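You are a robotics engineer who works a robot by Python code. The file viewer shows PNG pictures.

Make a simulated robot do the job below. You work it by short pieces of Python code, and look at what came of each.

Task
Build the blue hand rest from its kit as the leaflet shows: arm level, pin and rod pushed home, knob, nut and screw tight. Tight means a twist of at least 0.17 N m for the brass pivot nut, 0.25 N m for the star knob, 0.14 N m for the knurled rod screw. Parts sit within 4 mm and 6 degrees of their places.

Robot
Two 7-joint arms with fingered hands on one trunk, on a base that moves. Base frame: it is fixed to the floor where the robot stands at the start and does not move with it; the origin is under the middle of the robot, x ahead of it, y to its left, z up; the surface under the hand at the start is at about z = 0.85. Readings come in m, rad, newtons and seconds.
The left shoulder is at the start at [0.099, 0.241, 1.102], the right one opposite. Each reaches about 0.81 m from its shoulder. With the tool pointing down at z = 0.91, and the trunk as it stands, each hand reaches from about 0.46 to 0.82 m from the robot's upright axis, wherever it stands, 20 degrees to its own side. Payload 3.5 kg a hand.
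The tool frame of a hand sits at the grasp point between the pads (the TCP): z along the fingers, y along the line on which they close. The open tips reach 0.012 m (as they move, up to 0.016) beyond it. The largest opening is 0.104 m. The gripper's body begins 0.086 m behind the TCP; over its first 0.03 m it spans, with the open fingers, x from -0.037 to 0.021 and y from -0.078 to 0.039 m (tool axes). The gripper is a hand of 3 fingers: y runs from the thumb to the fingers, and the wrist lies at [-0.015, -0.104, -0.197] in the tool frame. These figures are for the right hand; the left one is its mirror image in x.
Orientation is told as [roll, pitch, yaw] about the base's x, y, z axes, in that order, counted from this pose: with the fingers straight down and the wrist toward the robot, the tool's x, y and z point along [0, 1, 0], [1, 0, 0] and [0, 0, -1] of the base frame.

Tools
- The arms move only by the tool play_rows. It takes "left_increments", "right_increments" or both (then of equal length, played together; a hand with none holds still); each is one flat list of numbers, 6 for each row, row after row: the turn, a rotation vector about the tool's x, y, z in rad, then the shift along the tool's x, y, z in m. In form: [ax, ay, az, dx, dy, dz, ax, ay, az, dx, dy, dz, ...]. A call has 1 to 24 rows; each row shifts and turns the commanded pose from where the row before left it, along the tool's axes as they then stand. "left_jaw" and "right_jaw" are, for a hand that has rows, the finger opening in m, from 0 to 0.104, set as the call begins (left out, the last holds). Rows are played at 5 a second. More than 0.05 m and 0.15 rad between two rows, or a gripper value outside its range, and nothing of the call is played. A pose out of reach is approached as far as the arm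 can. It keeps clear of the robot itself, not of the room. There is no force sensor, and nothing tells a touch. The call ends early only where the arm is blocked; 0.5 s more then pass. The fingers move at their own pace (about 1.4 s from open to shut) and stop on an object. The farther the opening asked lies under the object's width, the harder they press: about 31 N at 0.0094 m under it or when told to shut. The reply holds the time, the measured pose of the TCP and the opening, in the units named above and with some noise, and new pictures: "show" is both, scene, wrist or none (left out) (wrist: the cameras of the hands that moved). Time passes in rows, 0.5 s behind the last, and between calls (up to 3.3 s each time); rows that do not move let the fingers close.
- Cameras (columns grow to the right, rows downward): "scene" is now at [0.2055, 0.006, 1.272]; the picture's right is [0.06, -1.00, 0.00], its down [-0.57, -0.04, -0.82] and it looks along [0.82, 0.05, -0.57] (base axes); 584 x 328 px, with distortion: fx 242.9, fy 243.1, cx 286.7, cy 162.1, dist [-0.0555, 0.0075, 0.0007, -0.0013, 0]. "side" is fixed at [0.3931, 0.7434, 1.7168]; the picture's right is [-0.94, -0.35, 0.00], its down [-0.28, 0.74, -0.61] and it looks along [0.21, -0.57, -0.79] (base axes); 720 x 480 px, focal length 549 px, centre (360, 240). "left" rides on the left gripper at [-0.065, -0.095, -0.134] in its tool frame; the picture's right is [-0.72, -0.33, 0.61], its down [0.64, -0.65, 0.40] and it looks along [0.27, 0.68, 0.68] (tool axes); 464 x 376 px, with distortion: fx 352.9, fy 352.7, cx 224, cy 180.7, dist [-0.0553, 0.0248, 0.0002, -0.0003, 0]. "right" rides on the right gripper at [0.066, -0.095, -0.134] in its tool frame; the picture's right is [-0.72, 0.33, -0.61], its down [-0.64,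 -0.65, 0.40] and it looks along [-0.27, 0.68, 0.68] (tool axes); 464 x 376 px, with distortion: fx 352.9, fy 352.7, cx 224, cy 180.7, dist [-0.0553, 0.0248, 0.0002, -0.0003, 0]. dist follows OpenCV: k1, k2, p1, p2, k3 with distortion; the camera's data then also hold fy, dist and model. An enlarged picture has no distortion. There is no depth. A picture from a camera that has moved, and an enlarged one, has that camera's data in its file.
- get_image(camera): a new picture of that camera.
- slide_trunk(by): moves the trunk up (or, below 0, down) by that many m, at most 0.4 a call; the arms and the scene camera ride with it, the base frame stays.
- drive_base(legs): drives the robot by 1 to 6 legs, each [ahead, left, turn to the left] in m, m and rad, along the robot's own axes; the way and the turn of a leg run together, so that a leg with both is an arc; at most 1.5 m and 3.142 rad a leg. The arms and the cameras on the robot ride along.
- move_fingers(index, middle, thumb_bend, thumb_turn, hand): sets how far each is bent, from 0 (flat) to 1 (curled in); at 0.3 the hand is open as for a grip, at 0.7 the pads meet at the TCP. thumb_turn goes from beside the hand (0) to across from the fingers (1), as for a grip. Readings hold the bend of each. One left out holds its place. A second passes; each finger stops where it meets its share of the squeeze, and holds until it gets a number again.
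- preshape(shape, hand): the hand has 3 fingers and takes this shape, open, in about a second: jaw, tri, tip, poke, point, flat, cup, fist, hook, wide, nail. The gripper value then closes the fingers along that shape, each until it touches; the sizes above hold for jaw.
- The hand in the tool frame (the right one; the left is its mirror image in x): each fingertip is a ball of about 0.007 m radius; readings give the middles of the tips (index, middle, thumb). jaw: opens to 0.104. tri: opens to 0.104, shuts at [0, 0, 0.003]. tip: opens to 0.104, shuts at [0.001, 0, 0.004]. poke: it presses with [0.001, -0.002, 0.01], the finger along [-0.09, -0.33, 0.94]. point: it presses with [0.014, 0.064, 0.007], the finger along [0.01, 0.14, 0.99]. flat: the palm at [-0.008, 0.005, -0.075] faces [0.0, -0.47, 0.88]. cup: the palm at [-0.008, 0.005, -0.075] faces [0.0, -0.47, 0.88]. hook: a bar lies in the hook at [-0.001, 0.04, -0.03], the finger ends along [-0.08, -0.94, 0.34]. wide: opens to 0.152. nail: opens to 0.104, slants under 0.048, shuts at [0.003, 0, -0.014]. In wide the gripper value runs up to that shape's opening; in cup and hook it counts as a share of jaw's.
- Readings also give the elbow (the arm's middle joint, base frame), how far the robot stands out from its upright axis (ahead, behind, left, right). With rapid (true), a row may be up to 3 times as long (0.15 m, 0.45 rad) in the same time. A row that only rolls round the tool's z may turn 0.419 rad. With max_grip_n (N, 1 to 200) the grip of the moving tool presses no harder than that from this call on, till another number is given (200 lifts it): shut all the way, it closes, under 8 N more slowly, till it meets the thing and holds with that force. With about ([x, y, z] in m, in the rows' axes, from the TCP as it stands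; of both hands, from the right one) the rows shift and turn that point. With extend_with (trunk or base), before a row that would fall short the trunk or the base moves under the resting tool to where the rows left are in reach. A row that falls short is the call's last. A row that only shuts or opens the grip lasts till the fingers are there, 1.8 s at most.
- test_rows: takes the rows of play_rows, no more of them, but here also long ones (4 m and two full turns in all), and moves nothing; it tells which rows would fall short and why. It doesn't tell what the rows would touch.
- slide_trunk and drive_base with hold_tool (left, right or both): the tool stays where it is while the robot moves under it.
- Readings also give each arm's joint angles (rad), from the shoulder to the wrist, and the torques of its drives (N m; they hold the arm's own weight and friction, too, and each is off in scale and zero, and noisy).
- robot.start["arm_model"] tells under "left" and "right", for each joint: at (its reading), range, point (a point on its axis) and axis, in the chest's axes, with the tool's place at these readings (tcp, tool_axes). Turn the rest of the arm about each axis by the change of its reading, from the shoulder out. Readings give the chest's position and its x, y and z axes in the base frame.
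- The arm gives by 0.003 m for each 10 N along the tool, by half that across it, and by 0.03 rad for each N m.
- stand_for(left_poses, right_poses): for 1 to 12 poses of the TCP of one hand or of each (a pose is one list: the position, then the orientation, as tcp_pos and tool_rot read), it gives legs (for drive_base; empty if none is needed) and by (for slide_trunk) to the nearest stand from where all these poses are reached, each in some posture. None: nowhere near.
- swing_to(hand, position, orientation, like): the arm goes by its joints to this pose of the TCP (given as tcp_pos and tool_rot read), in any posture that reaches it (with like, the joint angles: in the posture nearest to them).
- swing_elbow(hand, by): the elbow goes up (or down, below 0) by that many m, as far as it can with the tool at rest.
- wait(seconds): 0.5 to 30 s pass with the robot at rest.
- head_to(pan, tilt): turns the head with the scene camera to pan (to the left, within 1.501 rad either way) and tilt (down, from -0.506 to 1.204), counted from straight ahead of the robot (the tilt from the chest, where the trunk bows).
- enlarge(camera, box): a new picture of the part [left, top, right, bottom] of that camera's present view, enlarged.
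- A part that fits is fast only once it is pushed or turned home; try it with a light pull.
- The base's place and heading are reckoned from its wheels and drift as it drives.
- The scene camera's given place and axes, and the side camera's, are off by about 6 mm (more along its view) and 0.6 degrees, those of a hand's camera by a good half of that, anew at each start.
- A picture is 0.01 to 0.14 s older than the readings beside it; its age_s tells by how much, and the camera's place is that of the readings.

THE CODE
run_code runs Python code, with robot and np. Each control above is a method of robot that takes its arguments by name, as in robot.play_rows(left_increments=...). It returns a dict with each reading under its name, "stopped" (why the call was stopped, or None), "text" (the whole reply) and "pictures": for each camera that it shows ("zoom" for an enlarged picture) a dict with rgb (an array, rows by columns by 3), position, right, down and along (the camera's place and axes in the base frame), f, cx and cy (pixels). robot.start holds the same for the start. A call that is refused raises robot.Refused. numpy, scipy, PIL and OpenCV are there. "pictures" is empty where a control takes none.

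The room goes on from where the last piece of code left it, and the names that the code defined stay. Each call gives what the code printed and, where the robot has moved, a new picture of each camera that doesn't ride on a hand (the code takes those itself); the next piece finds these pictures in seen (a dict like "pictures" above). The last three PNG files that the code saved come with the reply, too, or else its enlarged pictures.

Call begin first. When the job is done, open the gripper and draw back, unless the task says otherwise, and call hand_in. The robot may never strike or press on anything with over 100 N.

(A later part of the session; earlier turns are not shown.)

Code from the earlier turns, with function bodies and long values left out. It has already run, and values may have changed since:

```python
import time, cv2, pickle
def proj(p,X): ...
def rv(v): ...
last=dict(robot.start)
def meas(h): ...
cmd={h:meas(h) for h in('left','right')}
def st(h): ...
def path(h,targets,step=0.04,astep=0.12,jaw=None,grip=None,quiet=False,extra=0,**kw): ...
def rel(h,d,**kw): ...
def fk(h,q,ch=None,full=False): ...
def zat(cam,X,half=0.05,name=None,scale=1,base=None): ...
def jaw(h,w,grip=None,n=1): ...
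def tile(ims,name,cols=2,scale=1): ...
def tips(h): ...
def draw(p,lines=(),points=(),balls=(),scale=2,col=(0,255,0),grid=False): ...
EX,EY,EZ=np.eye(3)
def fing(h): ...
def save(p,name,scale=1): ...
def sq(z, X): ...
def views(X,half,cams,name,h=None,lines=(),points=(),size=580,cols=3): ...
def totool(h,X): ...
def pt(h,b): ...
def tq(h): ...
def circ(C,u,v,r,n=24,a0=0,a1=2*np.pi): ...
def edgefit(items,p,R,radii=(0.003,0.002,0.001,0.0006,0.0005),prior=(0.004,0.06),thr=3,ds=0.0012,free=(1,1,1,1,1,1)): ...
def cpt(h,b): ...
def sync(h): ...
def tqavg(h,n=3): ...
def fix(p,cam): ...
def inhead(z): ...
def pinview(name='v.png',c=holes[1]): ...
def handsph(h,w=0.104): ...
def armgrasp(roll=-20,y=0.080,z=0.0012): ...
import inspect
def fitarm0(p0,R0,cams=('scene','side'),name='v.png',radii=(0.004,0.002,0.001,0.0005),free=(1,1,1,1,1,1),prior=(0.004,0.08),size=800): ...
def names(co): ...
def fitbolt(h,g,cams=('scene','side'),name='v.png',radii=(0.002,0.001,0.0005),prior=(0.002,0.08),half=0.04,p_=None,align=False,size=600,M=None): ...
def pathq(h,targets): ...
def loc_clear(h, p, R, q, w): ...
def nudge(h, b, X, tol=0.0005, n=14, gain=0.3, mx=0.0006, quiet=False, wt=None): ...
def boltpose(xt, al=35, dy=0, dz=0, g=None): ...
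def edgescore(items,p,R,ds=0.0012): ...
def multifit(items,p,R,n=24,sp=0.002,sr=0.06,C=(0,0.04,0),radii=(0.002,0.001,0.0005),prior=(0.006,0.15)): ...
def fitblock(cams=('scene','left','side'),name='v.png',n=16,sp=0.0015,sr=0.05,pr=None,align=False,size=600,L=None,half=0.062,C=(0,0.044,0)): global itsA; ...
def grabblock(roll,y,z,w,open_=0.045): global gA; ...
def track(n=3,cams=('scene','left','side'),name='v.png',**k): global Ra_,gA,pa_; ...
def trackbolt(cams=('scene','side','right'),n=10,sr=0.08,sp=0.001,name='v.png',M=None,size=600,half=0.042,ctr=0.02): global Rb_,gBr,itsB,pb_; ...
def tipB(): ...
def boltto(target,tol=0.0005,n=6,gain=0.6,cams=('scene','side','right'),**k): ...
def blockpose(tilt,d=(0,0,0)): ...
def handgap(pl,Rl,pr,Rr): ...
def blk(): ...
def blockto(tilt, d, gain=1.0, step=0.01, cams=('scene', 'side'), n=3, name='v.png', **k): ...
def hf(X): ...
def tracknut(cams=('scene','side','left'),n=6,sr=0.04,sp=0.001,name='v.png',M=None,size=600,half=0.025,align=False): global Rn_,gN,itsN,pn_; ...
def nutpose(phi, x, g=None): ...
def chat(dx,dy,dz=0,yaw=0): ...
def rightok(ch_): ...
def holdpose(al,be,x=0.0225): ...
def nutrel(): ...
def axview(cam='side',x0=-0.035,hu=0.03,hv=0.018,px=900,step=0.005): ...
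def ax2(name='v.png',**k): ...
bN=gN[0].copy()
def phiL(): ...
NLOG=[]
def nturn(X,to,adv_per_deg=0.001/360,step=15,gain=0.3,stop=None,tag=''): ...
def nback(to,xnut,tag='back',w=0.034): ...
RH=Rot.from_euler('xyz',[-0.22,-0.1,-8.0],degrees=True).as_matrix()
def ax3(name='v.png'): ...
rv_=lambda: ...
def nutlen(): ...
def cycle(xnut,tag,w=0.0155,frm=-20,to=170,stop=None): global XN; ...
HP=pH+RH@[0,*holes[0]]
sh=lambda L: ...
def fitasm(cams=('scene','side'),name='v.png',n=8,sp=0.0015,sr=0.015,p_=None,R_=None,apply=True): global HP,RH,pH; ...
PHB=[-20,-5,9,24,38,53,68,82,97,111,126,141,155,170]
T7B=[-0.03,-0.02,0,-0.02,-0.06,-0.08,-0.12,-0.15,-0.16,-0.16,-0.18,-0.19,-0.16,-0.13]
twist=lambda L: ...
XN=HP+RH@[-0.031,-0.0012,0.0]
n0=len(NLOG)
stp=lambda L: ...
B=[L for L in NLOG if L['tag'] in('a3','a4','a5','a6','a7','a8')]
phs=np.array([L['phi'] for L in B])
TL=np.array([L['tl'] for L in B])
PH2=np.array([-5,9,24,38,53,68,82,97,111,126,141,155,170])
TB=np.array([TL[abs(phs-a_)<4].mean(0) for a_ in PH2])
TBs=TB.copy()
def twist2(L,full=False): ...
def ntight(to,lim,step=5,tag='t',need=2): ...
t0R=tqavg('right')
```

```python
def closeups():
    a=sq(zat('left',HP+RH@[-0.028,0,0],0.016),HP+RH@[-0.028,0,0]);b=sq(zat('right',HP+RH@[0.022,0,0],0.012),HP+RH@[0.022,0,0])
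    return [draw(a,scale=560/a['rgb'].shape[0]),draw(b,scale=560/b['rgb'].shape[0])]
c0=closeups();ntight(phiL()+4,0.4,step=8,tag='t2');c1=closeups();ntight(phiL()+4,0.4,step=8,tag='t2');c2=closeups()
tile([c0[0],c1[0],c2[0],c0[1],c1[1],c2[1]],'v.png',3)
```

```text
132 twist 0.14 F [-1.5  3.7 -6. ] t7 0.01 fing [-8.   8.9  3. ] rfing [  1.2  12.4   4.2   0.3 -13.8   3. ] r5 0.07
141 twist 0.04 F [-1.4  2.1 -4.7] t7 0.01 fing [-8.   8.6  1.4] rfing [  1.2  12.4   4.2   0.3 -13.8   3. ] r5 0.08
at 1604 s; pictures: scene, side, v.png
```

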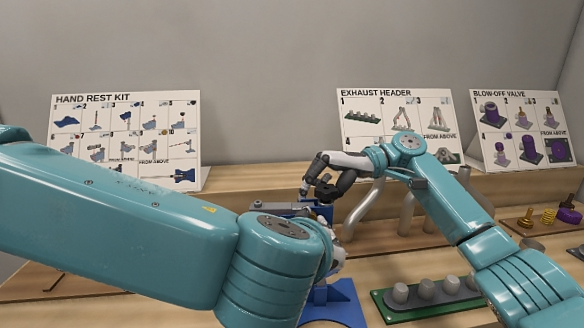

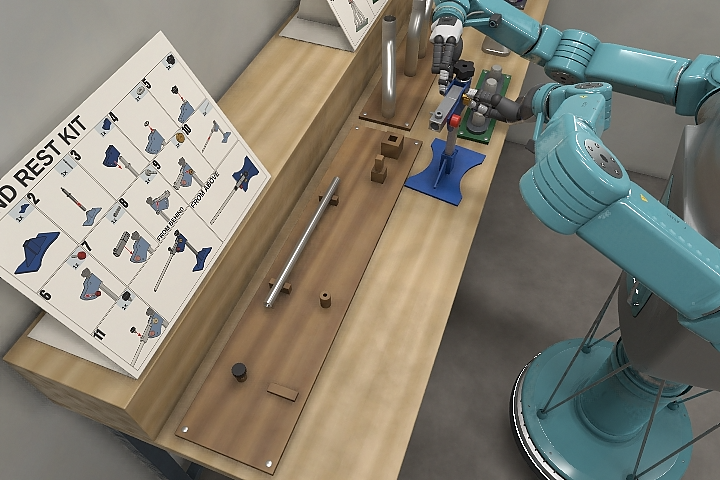

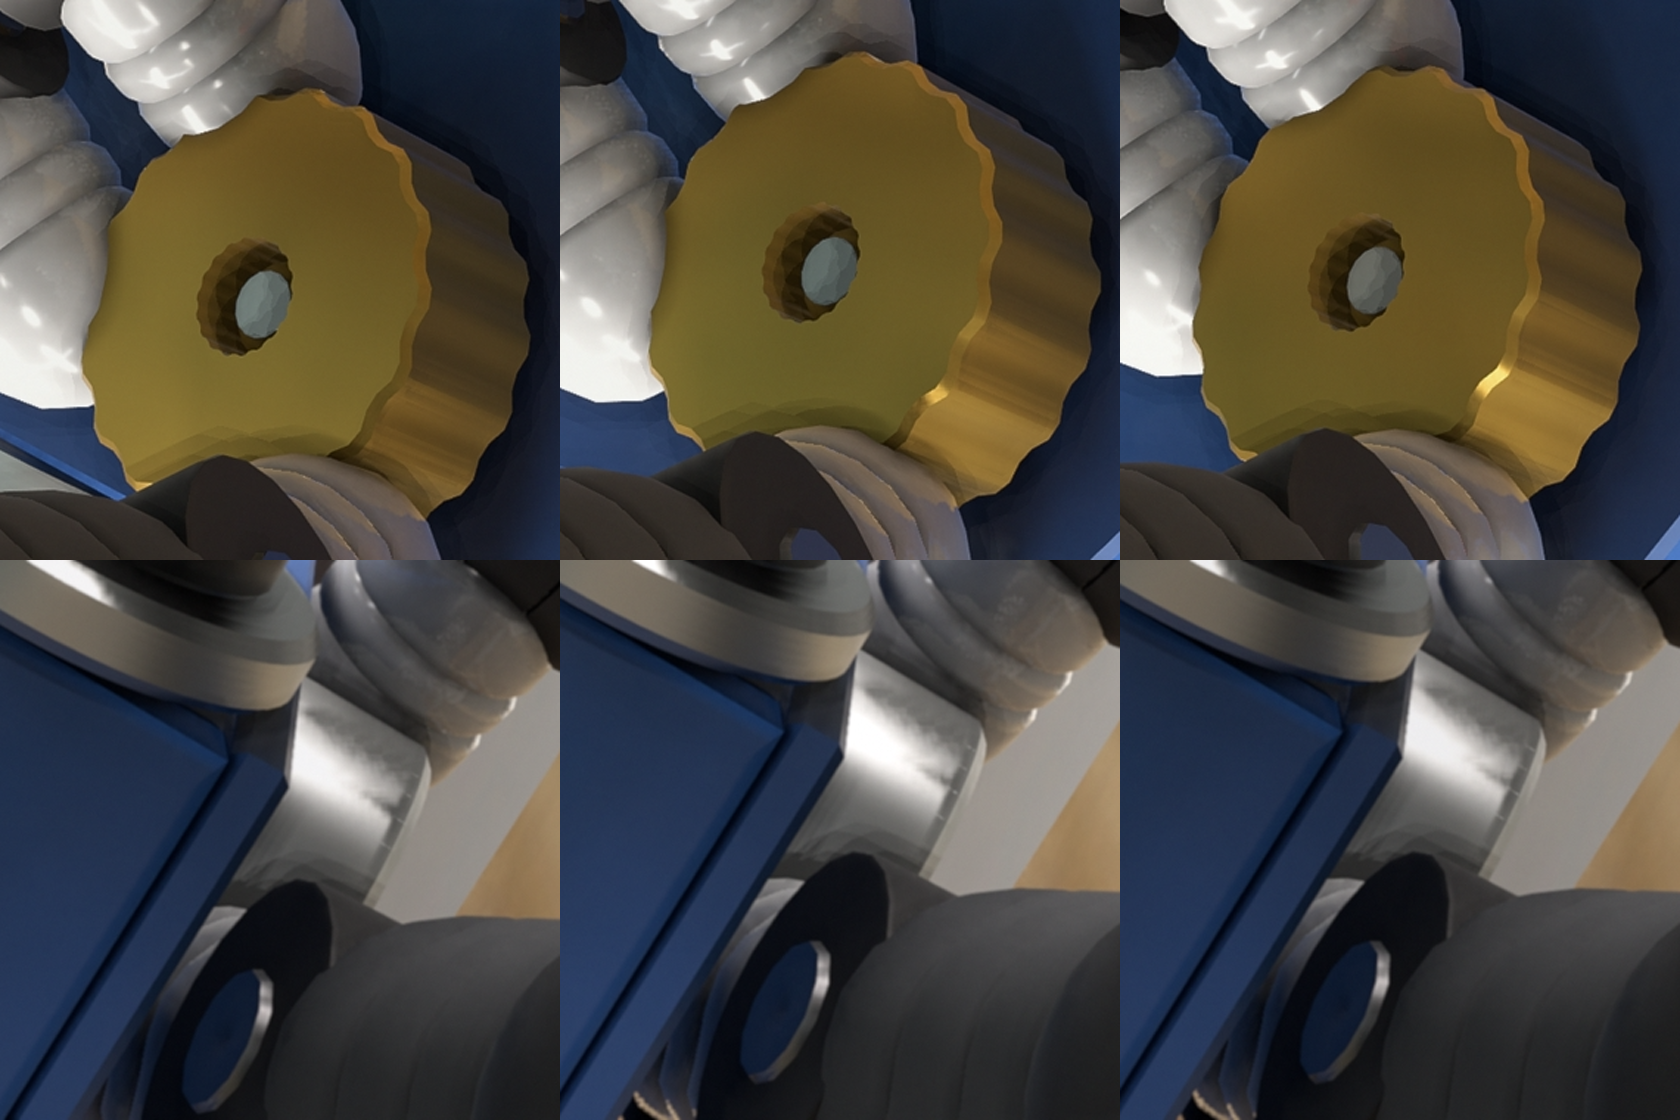

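```python
def flute(cam='left',x=-0.0304,nf=None,C0=None,ax=None,r0=0.0118,rh=0.0035,show=None):
    # absolute angle of the flutes, from the wavy rim of the outer face
    C=HP+RH@[x,0,0] if C0 is None else C0;Rf_=np.c_[RH[:,1],RH[:,2],RH[:,0]] if ax is None else ax
    z=zat(cam,C,0.02);M=[circ([0,0,0],EX,EY,r0,48)]+([circ([0,0,0],EX,EY,rh)] if rh else [])
    best=None
    for d in([0,0],[1.5,0],[-1.5,0],[0,1.5],[0,-1.5]):
        Q=Rf_;zz=dict(z);zz['position']=Q.T@(z['position']-C)
        for k in('right','down','along'): zz[k]=Q.T@z[k]
        p,R,q=edgefit([(zz,M)],np.r_[np.array(d)*1e-3,0],np.eye(3),radii=(0.002,0.001,0.0007),free=(1,1,0,0,0,0),thr=1.5,prior=(0.004,0.1));s=edgescore([(zz,M)],p,R)
        if best is None or s>best[0]: best=(s,p,zz)
    _,c,zz=best;a=np.radians(np.arange(0,360,0.5));r=np.arange(r0-0.0018,r0+0.0018,0.00005)
    X=c+np.stack([np.outer(r,np.cos(a)),np.outer(r,np.sin(a)),np.zeros((len(r),len(a)))],-1)
    u=proj(zz,X.reshape(-1,3)).reshape(len(r),len(a),2).astype(np.float32)
    U=cv2.remap(np.ascontiguousarray(z['rgb']).astype(np.float32),u,None,cv2.INTER_CUBIC)
    G=cv2.GaussianBlur(np.log(U+8),(0,0),1.5);g=np.linalg.norm(np.gradient(G,axis=0),axis=2);g=g**2
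    w=g.sum(0);re=(g*r[:,None]).sum(0)/w;from scipy.ndimage import uniform_filter1d as uf
    re=np.clip(re-uf(re,45,mode='wrap'),-0.0004,0.0004);ww=np.minimum(w/np.median(w),1.5)
    sp={n:(re*ww*np.exp(-1j*n*a)).mean() for n in range(12,25)};n=nf or max(sp,key=lambda k:abs(sp[k]))
    if show: save(np.clip(U*1.6,0,255),show,2)
    return n,round(float(np.degrees(-np.angle(sp[n]))/n%(360/n)),1),round(abs(sp[n])*1e6),(c[:2]*1000).round(1)
print(flute(show='v.png'),phiL())
ntight(phiL()+4,0.4,step=8,tag='t2');print(flute(),phiL())
tl1=tqavg('left',4);tr1=tqavg('right',4);q1=np.array(last['left_joint angles'])
jaw('left',0.034,grip=200);tl0=tqavg('left',4);tr0=tqavg('right',4);print(flute(),phiL())
def wr(h,dt,q,X):
    p,R,P,A=fk(h,q,full=True);J=np.hstack([np.cross(A,X-P)@RH,A@RH]);W=1/np.array([0.45,0.45,0.3,0.25,0.1,0.06,0.02])
    M=np.vstack([J*W[:,None],np.diag([1/4]*3+[1/1.0,1/0.04,1/0.04])]);return np.linalg.lstsq(M,np.r_[dt*W,np.zeros(6)],rcond=None)[0]
print((tl1-tl0).round(2),wr('left',tl1-tl0,q1,HP+RH@[-0.025,0,0]).round(2))
print((tr1-tr0).round(2),wr('right',tr1-tr0,last['right_joint angles'],HP+RH@[0.022,0,0]).round(2))
```

```text
(18, 2.2, 110, array([-1.4,  0. ])) 140.7133870323544
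149 twist 0.06 F [-1.8  3.3 -3.5] t7 0.00 fing [-7.4  8.3  0.4] rfing [  1.2  12.4   4.2   0.3 -13.8   3. ] r5 0.08
(18, 1.6, 76, array([-1. ,  0.7])) 148.9104995716776
(18, 1.0, 109, array([0.6, 0.1])) 149.02430615314557
[-1.7   1.32 -2.23 -0.04  0.7  -0.66  0.09] [ 1.79  3.23 -3.2   0.09 -0.   -0.  ]
[ 0.16  0.42  0.13  0.14  0.15 -0.31  0.05] [-1.18 -1.29  0.34 -0.01 -0.    0.  ]
at 1614 s; pictures: scene, side, v.png
```

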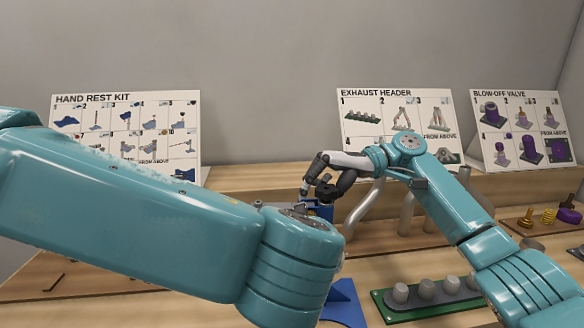

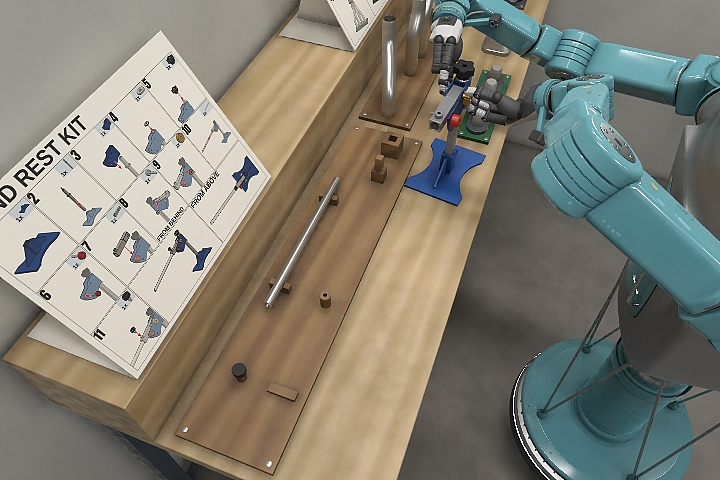

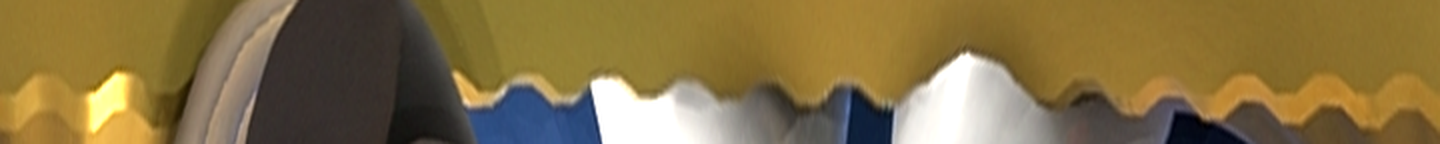

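```python
nback(0,-0.031);fing('right')
print(flute(nf=18));ax3('w.png')
tlA=tqavg('left',3);trA=tqavg('right',2)
jaw('left',0.0,grip=200);fing('left');print(hf(tips('left')).ravel())
tlB=tqavg('left',2);print('grip only',wr('left',tlB-tlA,last['left_joint angles'],HP+RH@[-0.025,0,0]).round(2),flute(nf=18))
for k_ in range(8):
    ntight(phiL()+2,0.9,step=5,tag='t3');print('    nut',flute(nf=18))
fing('left')
```

```text
point off mm [0.36 0.23 0.35] n 3
phi -0.02657881501687408 [0.2764, 0.2066, 0.914] [-26.1  -9.5  23.  -26.5   6.2  23.8 -27.3  -1.7 -26. ]
right w 0.01 tips [  1.2  12.4   4.2  -8.3  -3.  -58.7   0.3 -13.8   3. ] bend [0.66, 1.0, 0.65, 1.0]
code185:15: RuntimeWarning: invalid value encountered in log
  G=cv2.GaussianBlur(np.log(U+8),(0,0),1.5);g=np.linalg.norm(np.gradient(G,axis=0),axis=2);g=g**2
Traceback (most recent call last):
  File "code186", line 2, in <module>
    print(flute(nf=18));ax3('w.png')
          ~~~~~^^^^^^^
  File "code185", line 20, in flute
    return n,round(float(np.degrees(-np.angle(sp[n]))/n%(360/n)),1),round(abs(sp[n])*1e6),(c[:2]*1000).round(1)
                                                                    ~~~~~^^^^^^^^^^^^^^^^
ValueError: cannot convert float NaN to integer
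at 1621 s; pictures: scene, side, 3193_zoom.png
```

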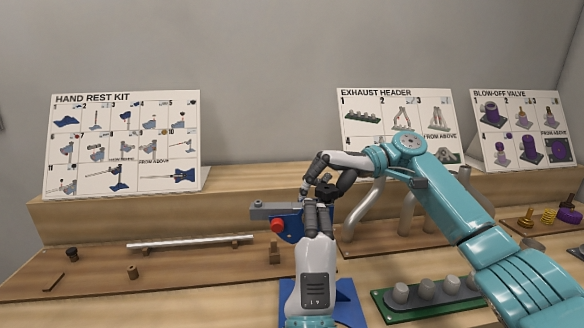

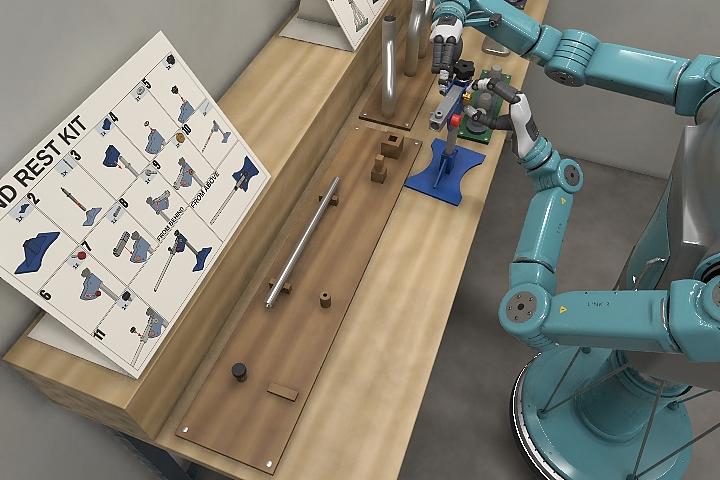

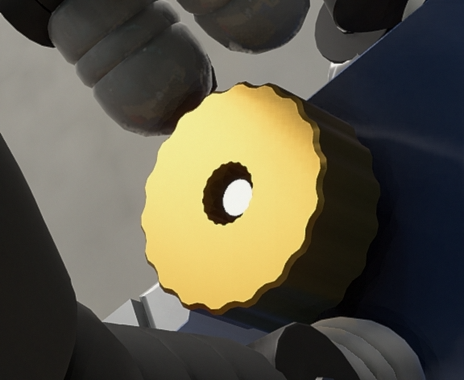

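```python
exec(inspect.getsource(flute).replace('np.log(U+8)','np.log(np.maximum(U,0)+8)'))
r_=flute(nf=18);print(r_)
print('nut face in tool',totool('left',HP+RH@[-0.0304,r_[3][0]/1000,r_[3][1]/1000])*1000);fing('left')
tile([axview('right',x0=-0.022,hu=0.025,hv=0.034,px=700)[0],axview(x0=-0.022,hu=0.025,hv=0.034,px=700)[0]],'v.png',2)
Z=views(HP+RH@[-0.025,0,0],0.035,('scene','side','left'),'w.png',h='left',lines=[circ(HP+RH@[-0.0304,0,0],RH[:,1],RH[:,2],0.012)])
```

```text
(18, 1.6, 133, array([0.8, 0.2]))
nut face in tool [ 2.036   0.7487 -0.2394]
left w 0.034 tips [ -8.3  23.5   4.1   7.4  24.4   3.6  -0.4 -25.5   2.9] bend [0.57, 0.57, 0.55, 1.0]
at 1621 s; pictures: v.png, w.png
```

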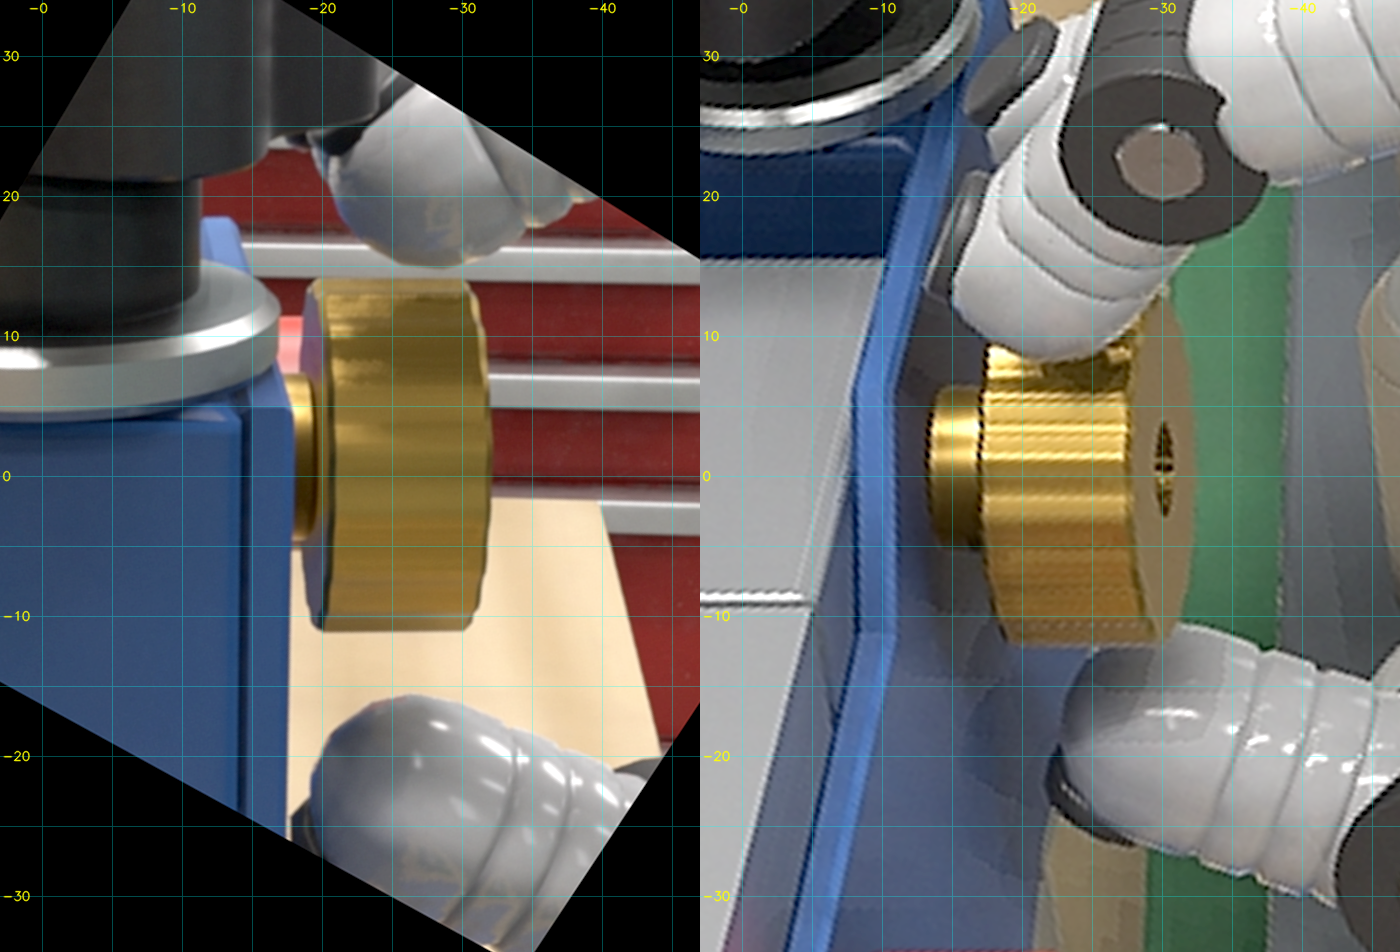

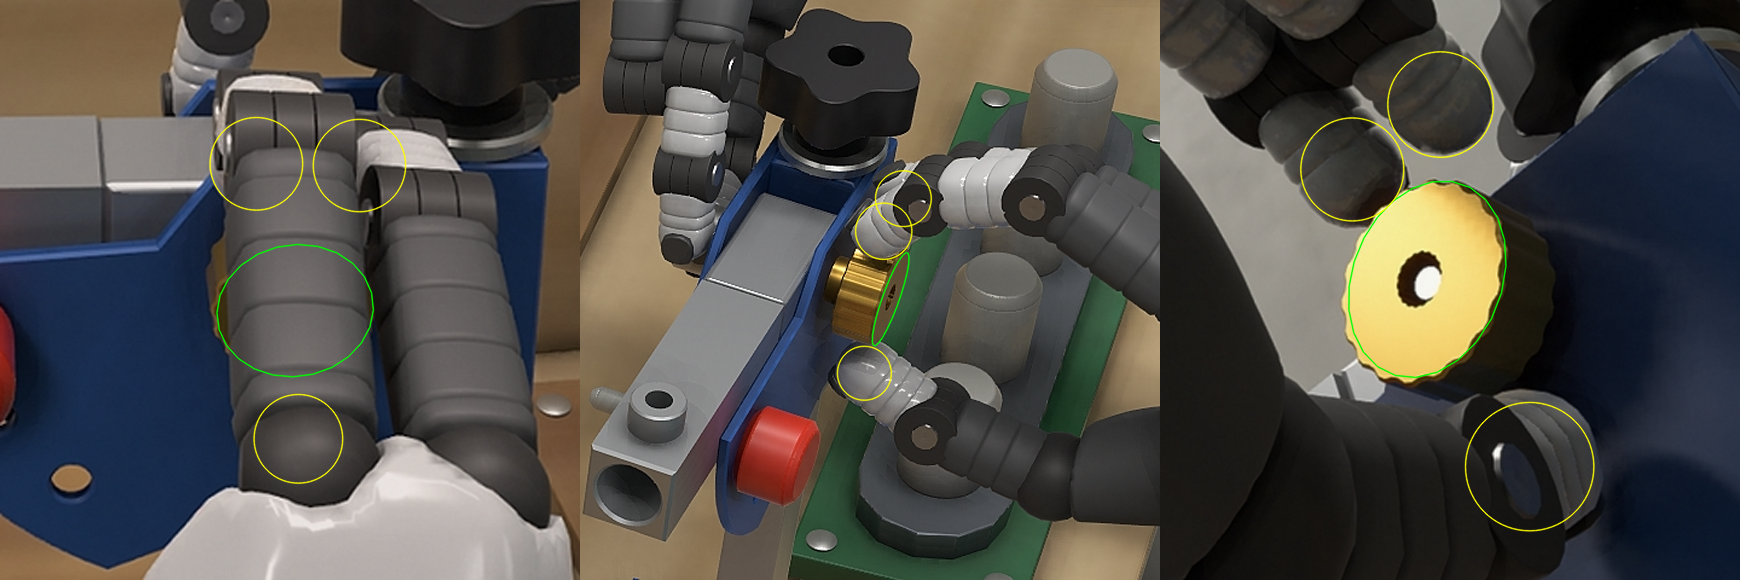

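```python
def centre_nut(n=4,zt=-0.7):
    for i in range(n):
        r_=flute(nf=18);e=totool('left',HP+RH@[-0.0304,r_[3][0]/1000,r_[3][1]/1000])-np.array([0,1.0,zt])*1e-3
        print('off',(e*1000).round(1))
        if np.linalg.norm(e)<0.0008: break
        rel('left',meas('left')[1]@e*0.7,quiet=True,extra=2)
centre_nut()
tlA=tqavg('left',3);trA=tqavg('right',2)
jaw('left',0.0,grip=200);fing('left');print(hf(tips('left')).ravel())
tlB=tqavg('left',2);print('grip only',wr('left',tlB-tlA,last['left_joint angles'],HP+RH@[-0.025,0,0]).round(2),flute(nf=18))
for k_ in range(8):
    ntight(phiL()+2,0.9,step=5,tag='t3');print('    nut',flute(nf=18))
fing('left')
```

```text
off [ 2.  -0.3  0.5]
off [2.4 1.2 1.3]
off [-1.2  0.8  0.6]
off [-1.2  0.9  0.6]
left w 0.0089 tips [-15.8  10.8   3.7   7.8   8.8   2.2  -1.9 -17.6   3.3] bend [0.65, 0.7, 0.63, 1.0]
[-23.5 -14.   10.3 -25.1   9.6   8.2 -24.   -0.2 -18.2]
grip only [-0.6  -4.02  4.39  0.01 -0.   -0.  ] (18, 2.0, 93, array([-1.9,  1.4]))
5 twist 0.11 F [-4.4 -2.2  1.9] t7 0.02 fing [-15.   10.4   2.2] rfing [  1.6  11.2   3.8   0.9 -14.8   2.8] r5 -0.29
    nut (18, 8.4, 121, array([-3. ,  1.3]))
9 twist 0.08 F [ -4.5  -2.2 -12.7] t7 -0.03 fing [-1.8 12.4  9.1] rfing [  1.6  11.2   3.8   0.9 -14.8   2.8] r5 -0.23
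    nut (18, 5.6, 118, array([-0.8,  1.7]))
15 twist 0.12 F [ -3.4  -2.8 -16.1] t7 -0.01 fing [-7.7  9.6  5.5] rfing [  1.6  11.2   3.8   0.9 -14.8   2.8] r5 0.02
    nut (18, 12.5, 27, array([-1.1,  2.3]))
20 twist 0.09 F [ -3.   -0.6 -16. ] t7 -0.01 fing [-11.    9.3   7.3] rfing [  1.6  11.2   3.8   0.9 -14.8   2.8] r5 0.0
    nut (18, 6.0, 106, array([-0.4,  0.5]))
24 twist 0.15 F [ -2.8   0.7 -15.7] t7 -0.07 fing [-11.    9.3   7.3] rfing [  1.7  12.2   3.7   0.9 -14.8   2.8] r5 0.03
    nut (18, 6.3, 103, array([-0.4,  2. ]))
30 twist 0.17 F [ -3.3   3.8 -17.7] t7 -0.17 fing [-11.    9.3   5.5] rfing [  1.7  12.2   3.7   1.1 -14.2   3.2] r5 0.05
    nut (18, 6.6, 61, array([1.2, 1.2]))
34 twist 0.19 F [ -3.1   5.7 -17.9] t7 -0.17 fing [-11.    9.3   5.5] rfing [  1.7  12.2   3.7   1.1 -14.2   3.2] r5 0.01
    nut (18, 5.5, 119, array([-0.4,  2.4]))
39 twist 0.20 F [ -1.7   6.1 -17.4] t7 -0.17 fing [-11.    9.3   5.5] rfing [  0.1  11.9   4.    1.1 -14.2   3.2] r5 0.01
    nut (18, 6.0, 82, array([1.1, 2. ]))
left w 0.0 tips [-11.    4.1   3.8   9.3   6.8   3.2   5.5   4.6  -1.6] bend [0.7, 0.7, 0.75, 1.0]
at 1636 s; pictures: scene, side, 3246_zoom.png, 3249_zoom.png, 3252_zoom.png
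```

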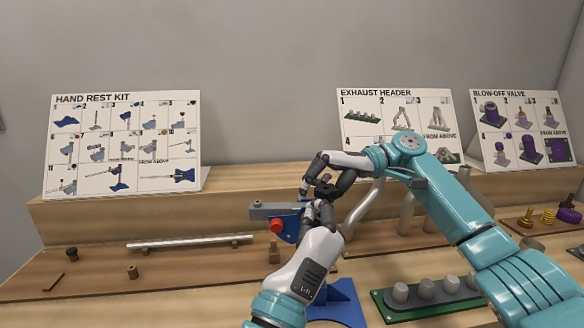

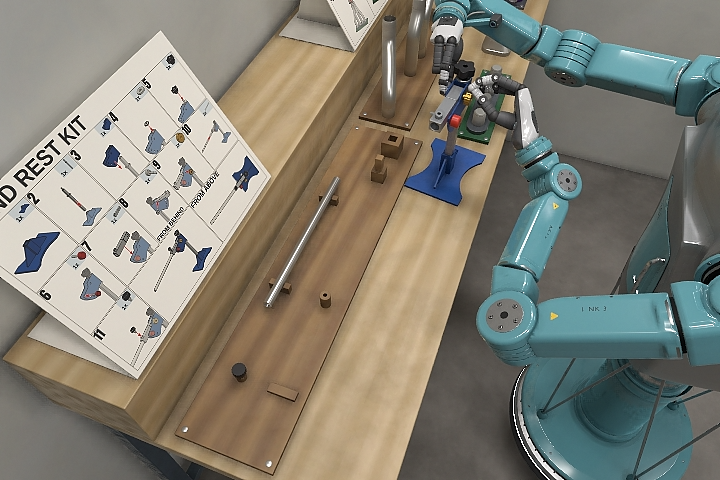

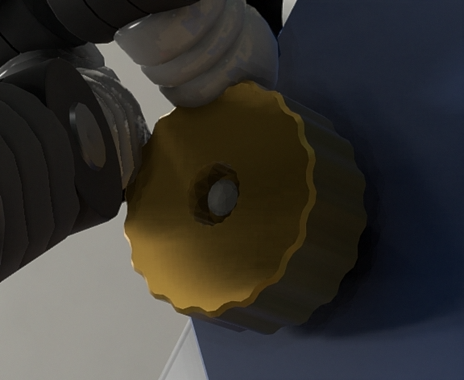

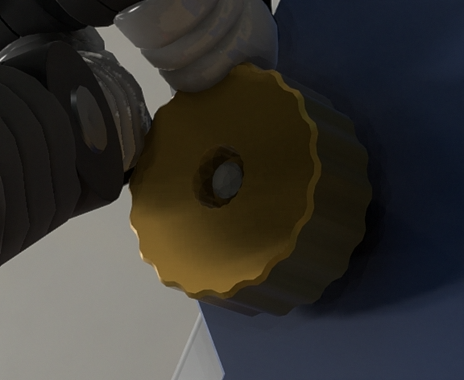

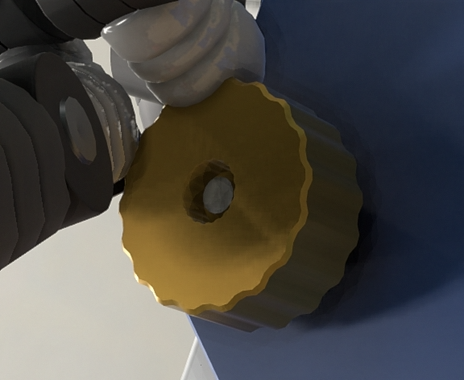

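```python
Z=views(HP+RH@[-0.025,0,0],0.035,('scene','side','left'),'w.png',h='left')
jaw('left',0.0,grip=2);jaw('left',0.0,grip=2);fing('left');print(hf(tips('left')).ravel())
print(wr('left',tqavg('left',1)-NLOG[-1]['tl'],last['left_joint angles'],HP+RH@[-0.025,0,0]).round(1))
Z=views(HP+RH@[-0.025,0,0],0.035,('scene','side','left'),'v.png',h='left');fing('right')
```

```text
left w 0.0 tips [-9.7  5.7  4.9  7.7  8.9  5.7  5.5  4.6 -1.6] bend [0.69, 0.67, 0.74, 1.0]
[-28.6 -14.3  10.5 -28.   -2.9  24.1 -35.2  -1.8  19.2]
[ 0.6 -0.2  1.1 -0.2  0.   0. ]
right w 0.0099 tips [  0.1  11.9   4.   -8.3  -3.  -58.7   0.2 -13.5   2.6] bend [0.65, 1.0, 0.65, 1.0]
at 1637 s; pictures: scene, side, w.png, v.png
```

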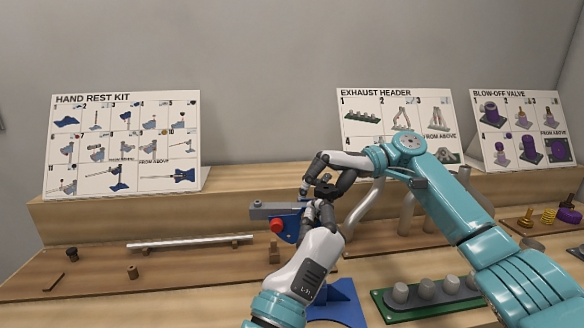

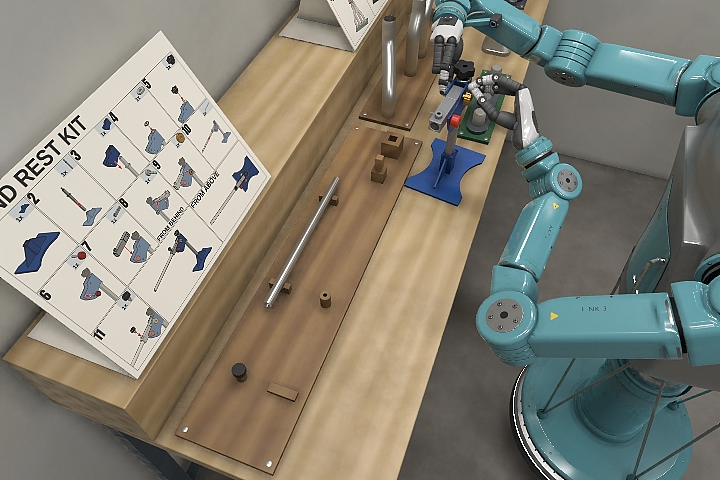

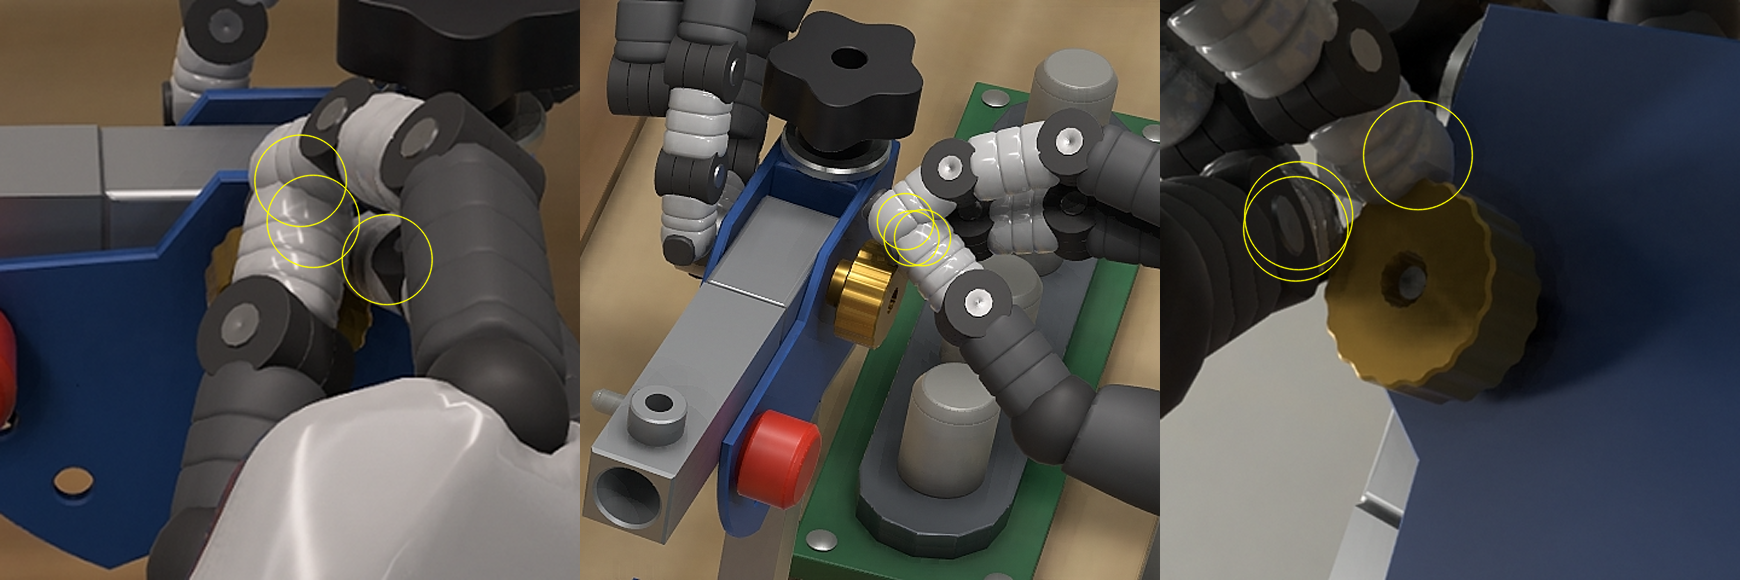

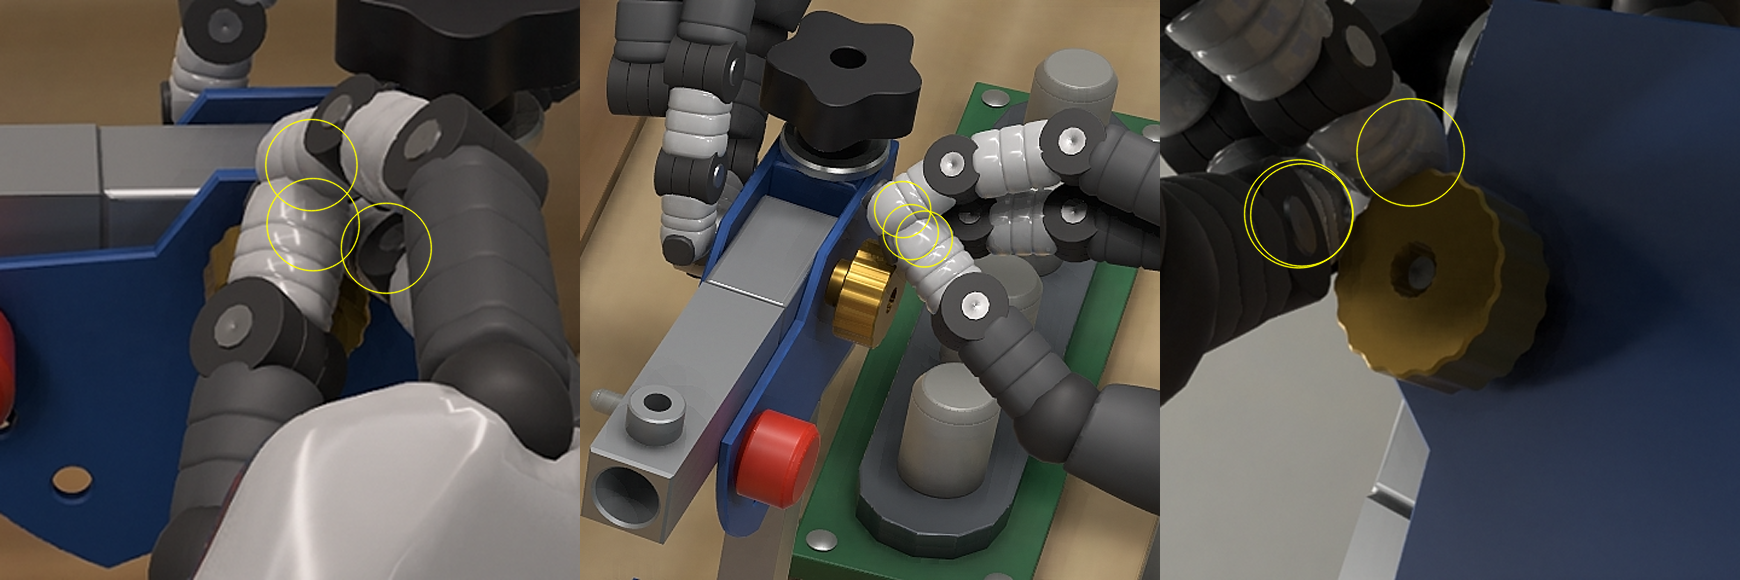

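```python
st('left');print(last['left_elbow'],last['chest position'],last['chest axes'])
for L in NLOG[-9:]:
    p_,R_=fk('left',L['ql']);print(round(L['phi']),hf(p_),L['ql'].round(2),L['tl'].round(2))
print(tlA.round(2),tlB.round(2),tq('left'))
print(hf(cpt('left',bN)),hf(pt('left',bN)));print(last['text'][:200])
```

```text
left pos [ 0.4856 -0.1022  1.0923] rpy [ 92.8 -50.5 -99.5] err mm [-5.3 -3.6 10.8] deg [-0.4 -1.1 -0.7] w 0.0 q [ 1.27  0.21 -1.44  2.   -0.92 -1.08  0.78]
[0.3154, 0.2776, 0.9671] [0.0296, -0.0006, 1.1137] [[0.9776, 0.001, -0.2106], [-0.001, 1.0, 0.0001], [0.2106, 0.0001, 0.9776]]
149 [-31.   -3.7   1.8] [ 2.37  0.05 -1.84  1.93  0.91 -1.07 -0.74] [10.21  2.52  1.75 -1.84  0.12 -0.63  0.  ]
5 [-29.5   0.5  -0.3] [ 1.06  0.03 -1.37  1.79 -1.3  -1.28  1.34] [12.03 -7.9   3.41  4.97 -1.48  0.88  0.02]
9 [-30.2   1.7   6.9] [ 1.11  0.06 -1.38  1.83 -1.26 -1.25  1.27] [ 5.78 -4.24 -0.41  1.93  1.46  0.64 -0.03]
15 [-30.4   1.7   8.9] [ 1.13  0.09 -1.39  1.86 -1.22 -1.22  1.18] [ 4.28 -3.26 -1.5   0.69  2.18  0.71 -0.01]
20 [-31.1   0.3   8.8] [ 1.15  0.12 -1.4   1.89 -1.17 -1.18  1.11] [ 4.46 -1.07 -0.87  0.42  2.01  0.27 -0.01]
24 [-31.3  -0.2   9.8] [ 1.17  0.14 -1.4   1.92 -1.13 -1.14  1.04] [ 5.09 -0.48 -0.3   0.48  2.    0.01 -0.07]
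30 [-31.7  -0.6   9.7] [ 1.2   0.17 -1.4   1.95 -1.06 -1.11  0.94] [ 4.16  0.61 -0.56 -0.46  2.17 -0.64 -0.17]
34 [-33.1  -1.8  11. ] [ 1.24  0.19 -1.43  1.98 -1.   -1.1   0.87] [ 4.31  2.59 -0.36 -0.6   2.11 -0.95 -0.17]
39 [-32.3  -2.1  10.9] [ 1.27  0.21 -1.43  2.   -0.93 -1.08  0.79] [ 4.71  3.14 -0.13 -1.17  2.02 -1.16 -0.17]
[10.64 -5.2   3.4   3.77 -0.61  0.17  0.  ] [12.58 -7.77  3.2   5.36 -1.33  1.19  0.21] [ 4.93  2.5   0.61 -1.07  1.85 -1.27 -0.01]
[-29.2   0.4   2.2] [-34.   -3.9  13.1]
clock: 1637.4
left_tcp_pos: [0.4856, -0.1022, 1.0923]
left_tool_rot: [1.62, -0.881, -1.737]
left_width: 0.0
left_shape: tri
left_bend: [0.69, 0.67, 0.74, 1.0]
left_fingertips: [[-0.0097, 0.0057, 0.004
at 1637 s; pictures: none, as the robot has not moved
```

```python
t_0=tq('left')
for k_ in range(4):
    rel('left',RH@[-0.0012,-0.001,0.003],quiet=True,extra=1);print(hf(pt('left',bN)),hf(cpt('left',bN)),wr('left',tq('left')-t_0,last['left_joint angles'],HP+RH@[-0.025,0,0]).round(1))
rel('left',RH@[-0.02,0,0.001],step=0.005,quiet=True)
jaw('left',0.034,grip=200);sync('left');fing('left');fing('right')
fitasm(n=5,name='w.png');pinview('v.png')
```

```text
[-33.3  -3.4  14.2] [-30.4  -0.6   5.2] [-1.7 -1.2  3.2  0.   0.   0. ]
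[-33.2  -3.9  15.8] [-31.6  -1.6   8.2] [-2.4 -2.9  5.6  0.   0.   0. ]
[-34.3  -3.   17.3] [-32.8  -2.6  11.2] [-3.5 -3.   7.6  0.1  0.   0. ]
[-35.5  -2.1  19.7] [-34.   -3.6  14.2] [ 0.1 -6.2 10.6  0.   0.   0. ]
left w 0.0337 tips [ -8.6  25.    3.6   8.6  24.    3.7   0.7 -23.9   3. ] bend [0.57, 0.57, 0.56, 1.0]
right w 0.01 tips [  0.1  11.8   3.7  -8.3  -3.  -58.7   0.2 -13.5   2.6] bend [0.66, 1.0, 0.65, 1.0]
scores [607, 606, 605, 250, 237]
head [ 0.516  -0.1324  1.0955] [-0.37 -0.3  -7.19] (656, 0.09)
at 1643 s; pictures: scene, side, w.png, v.png
```

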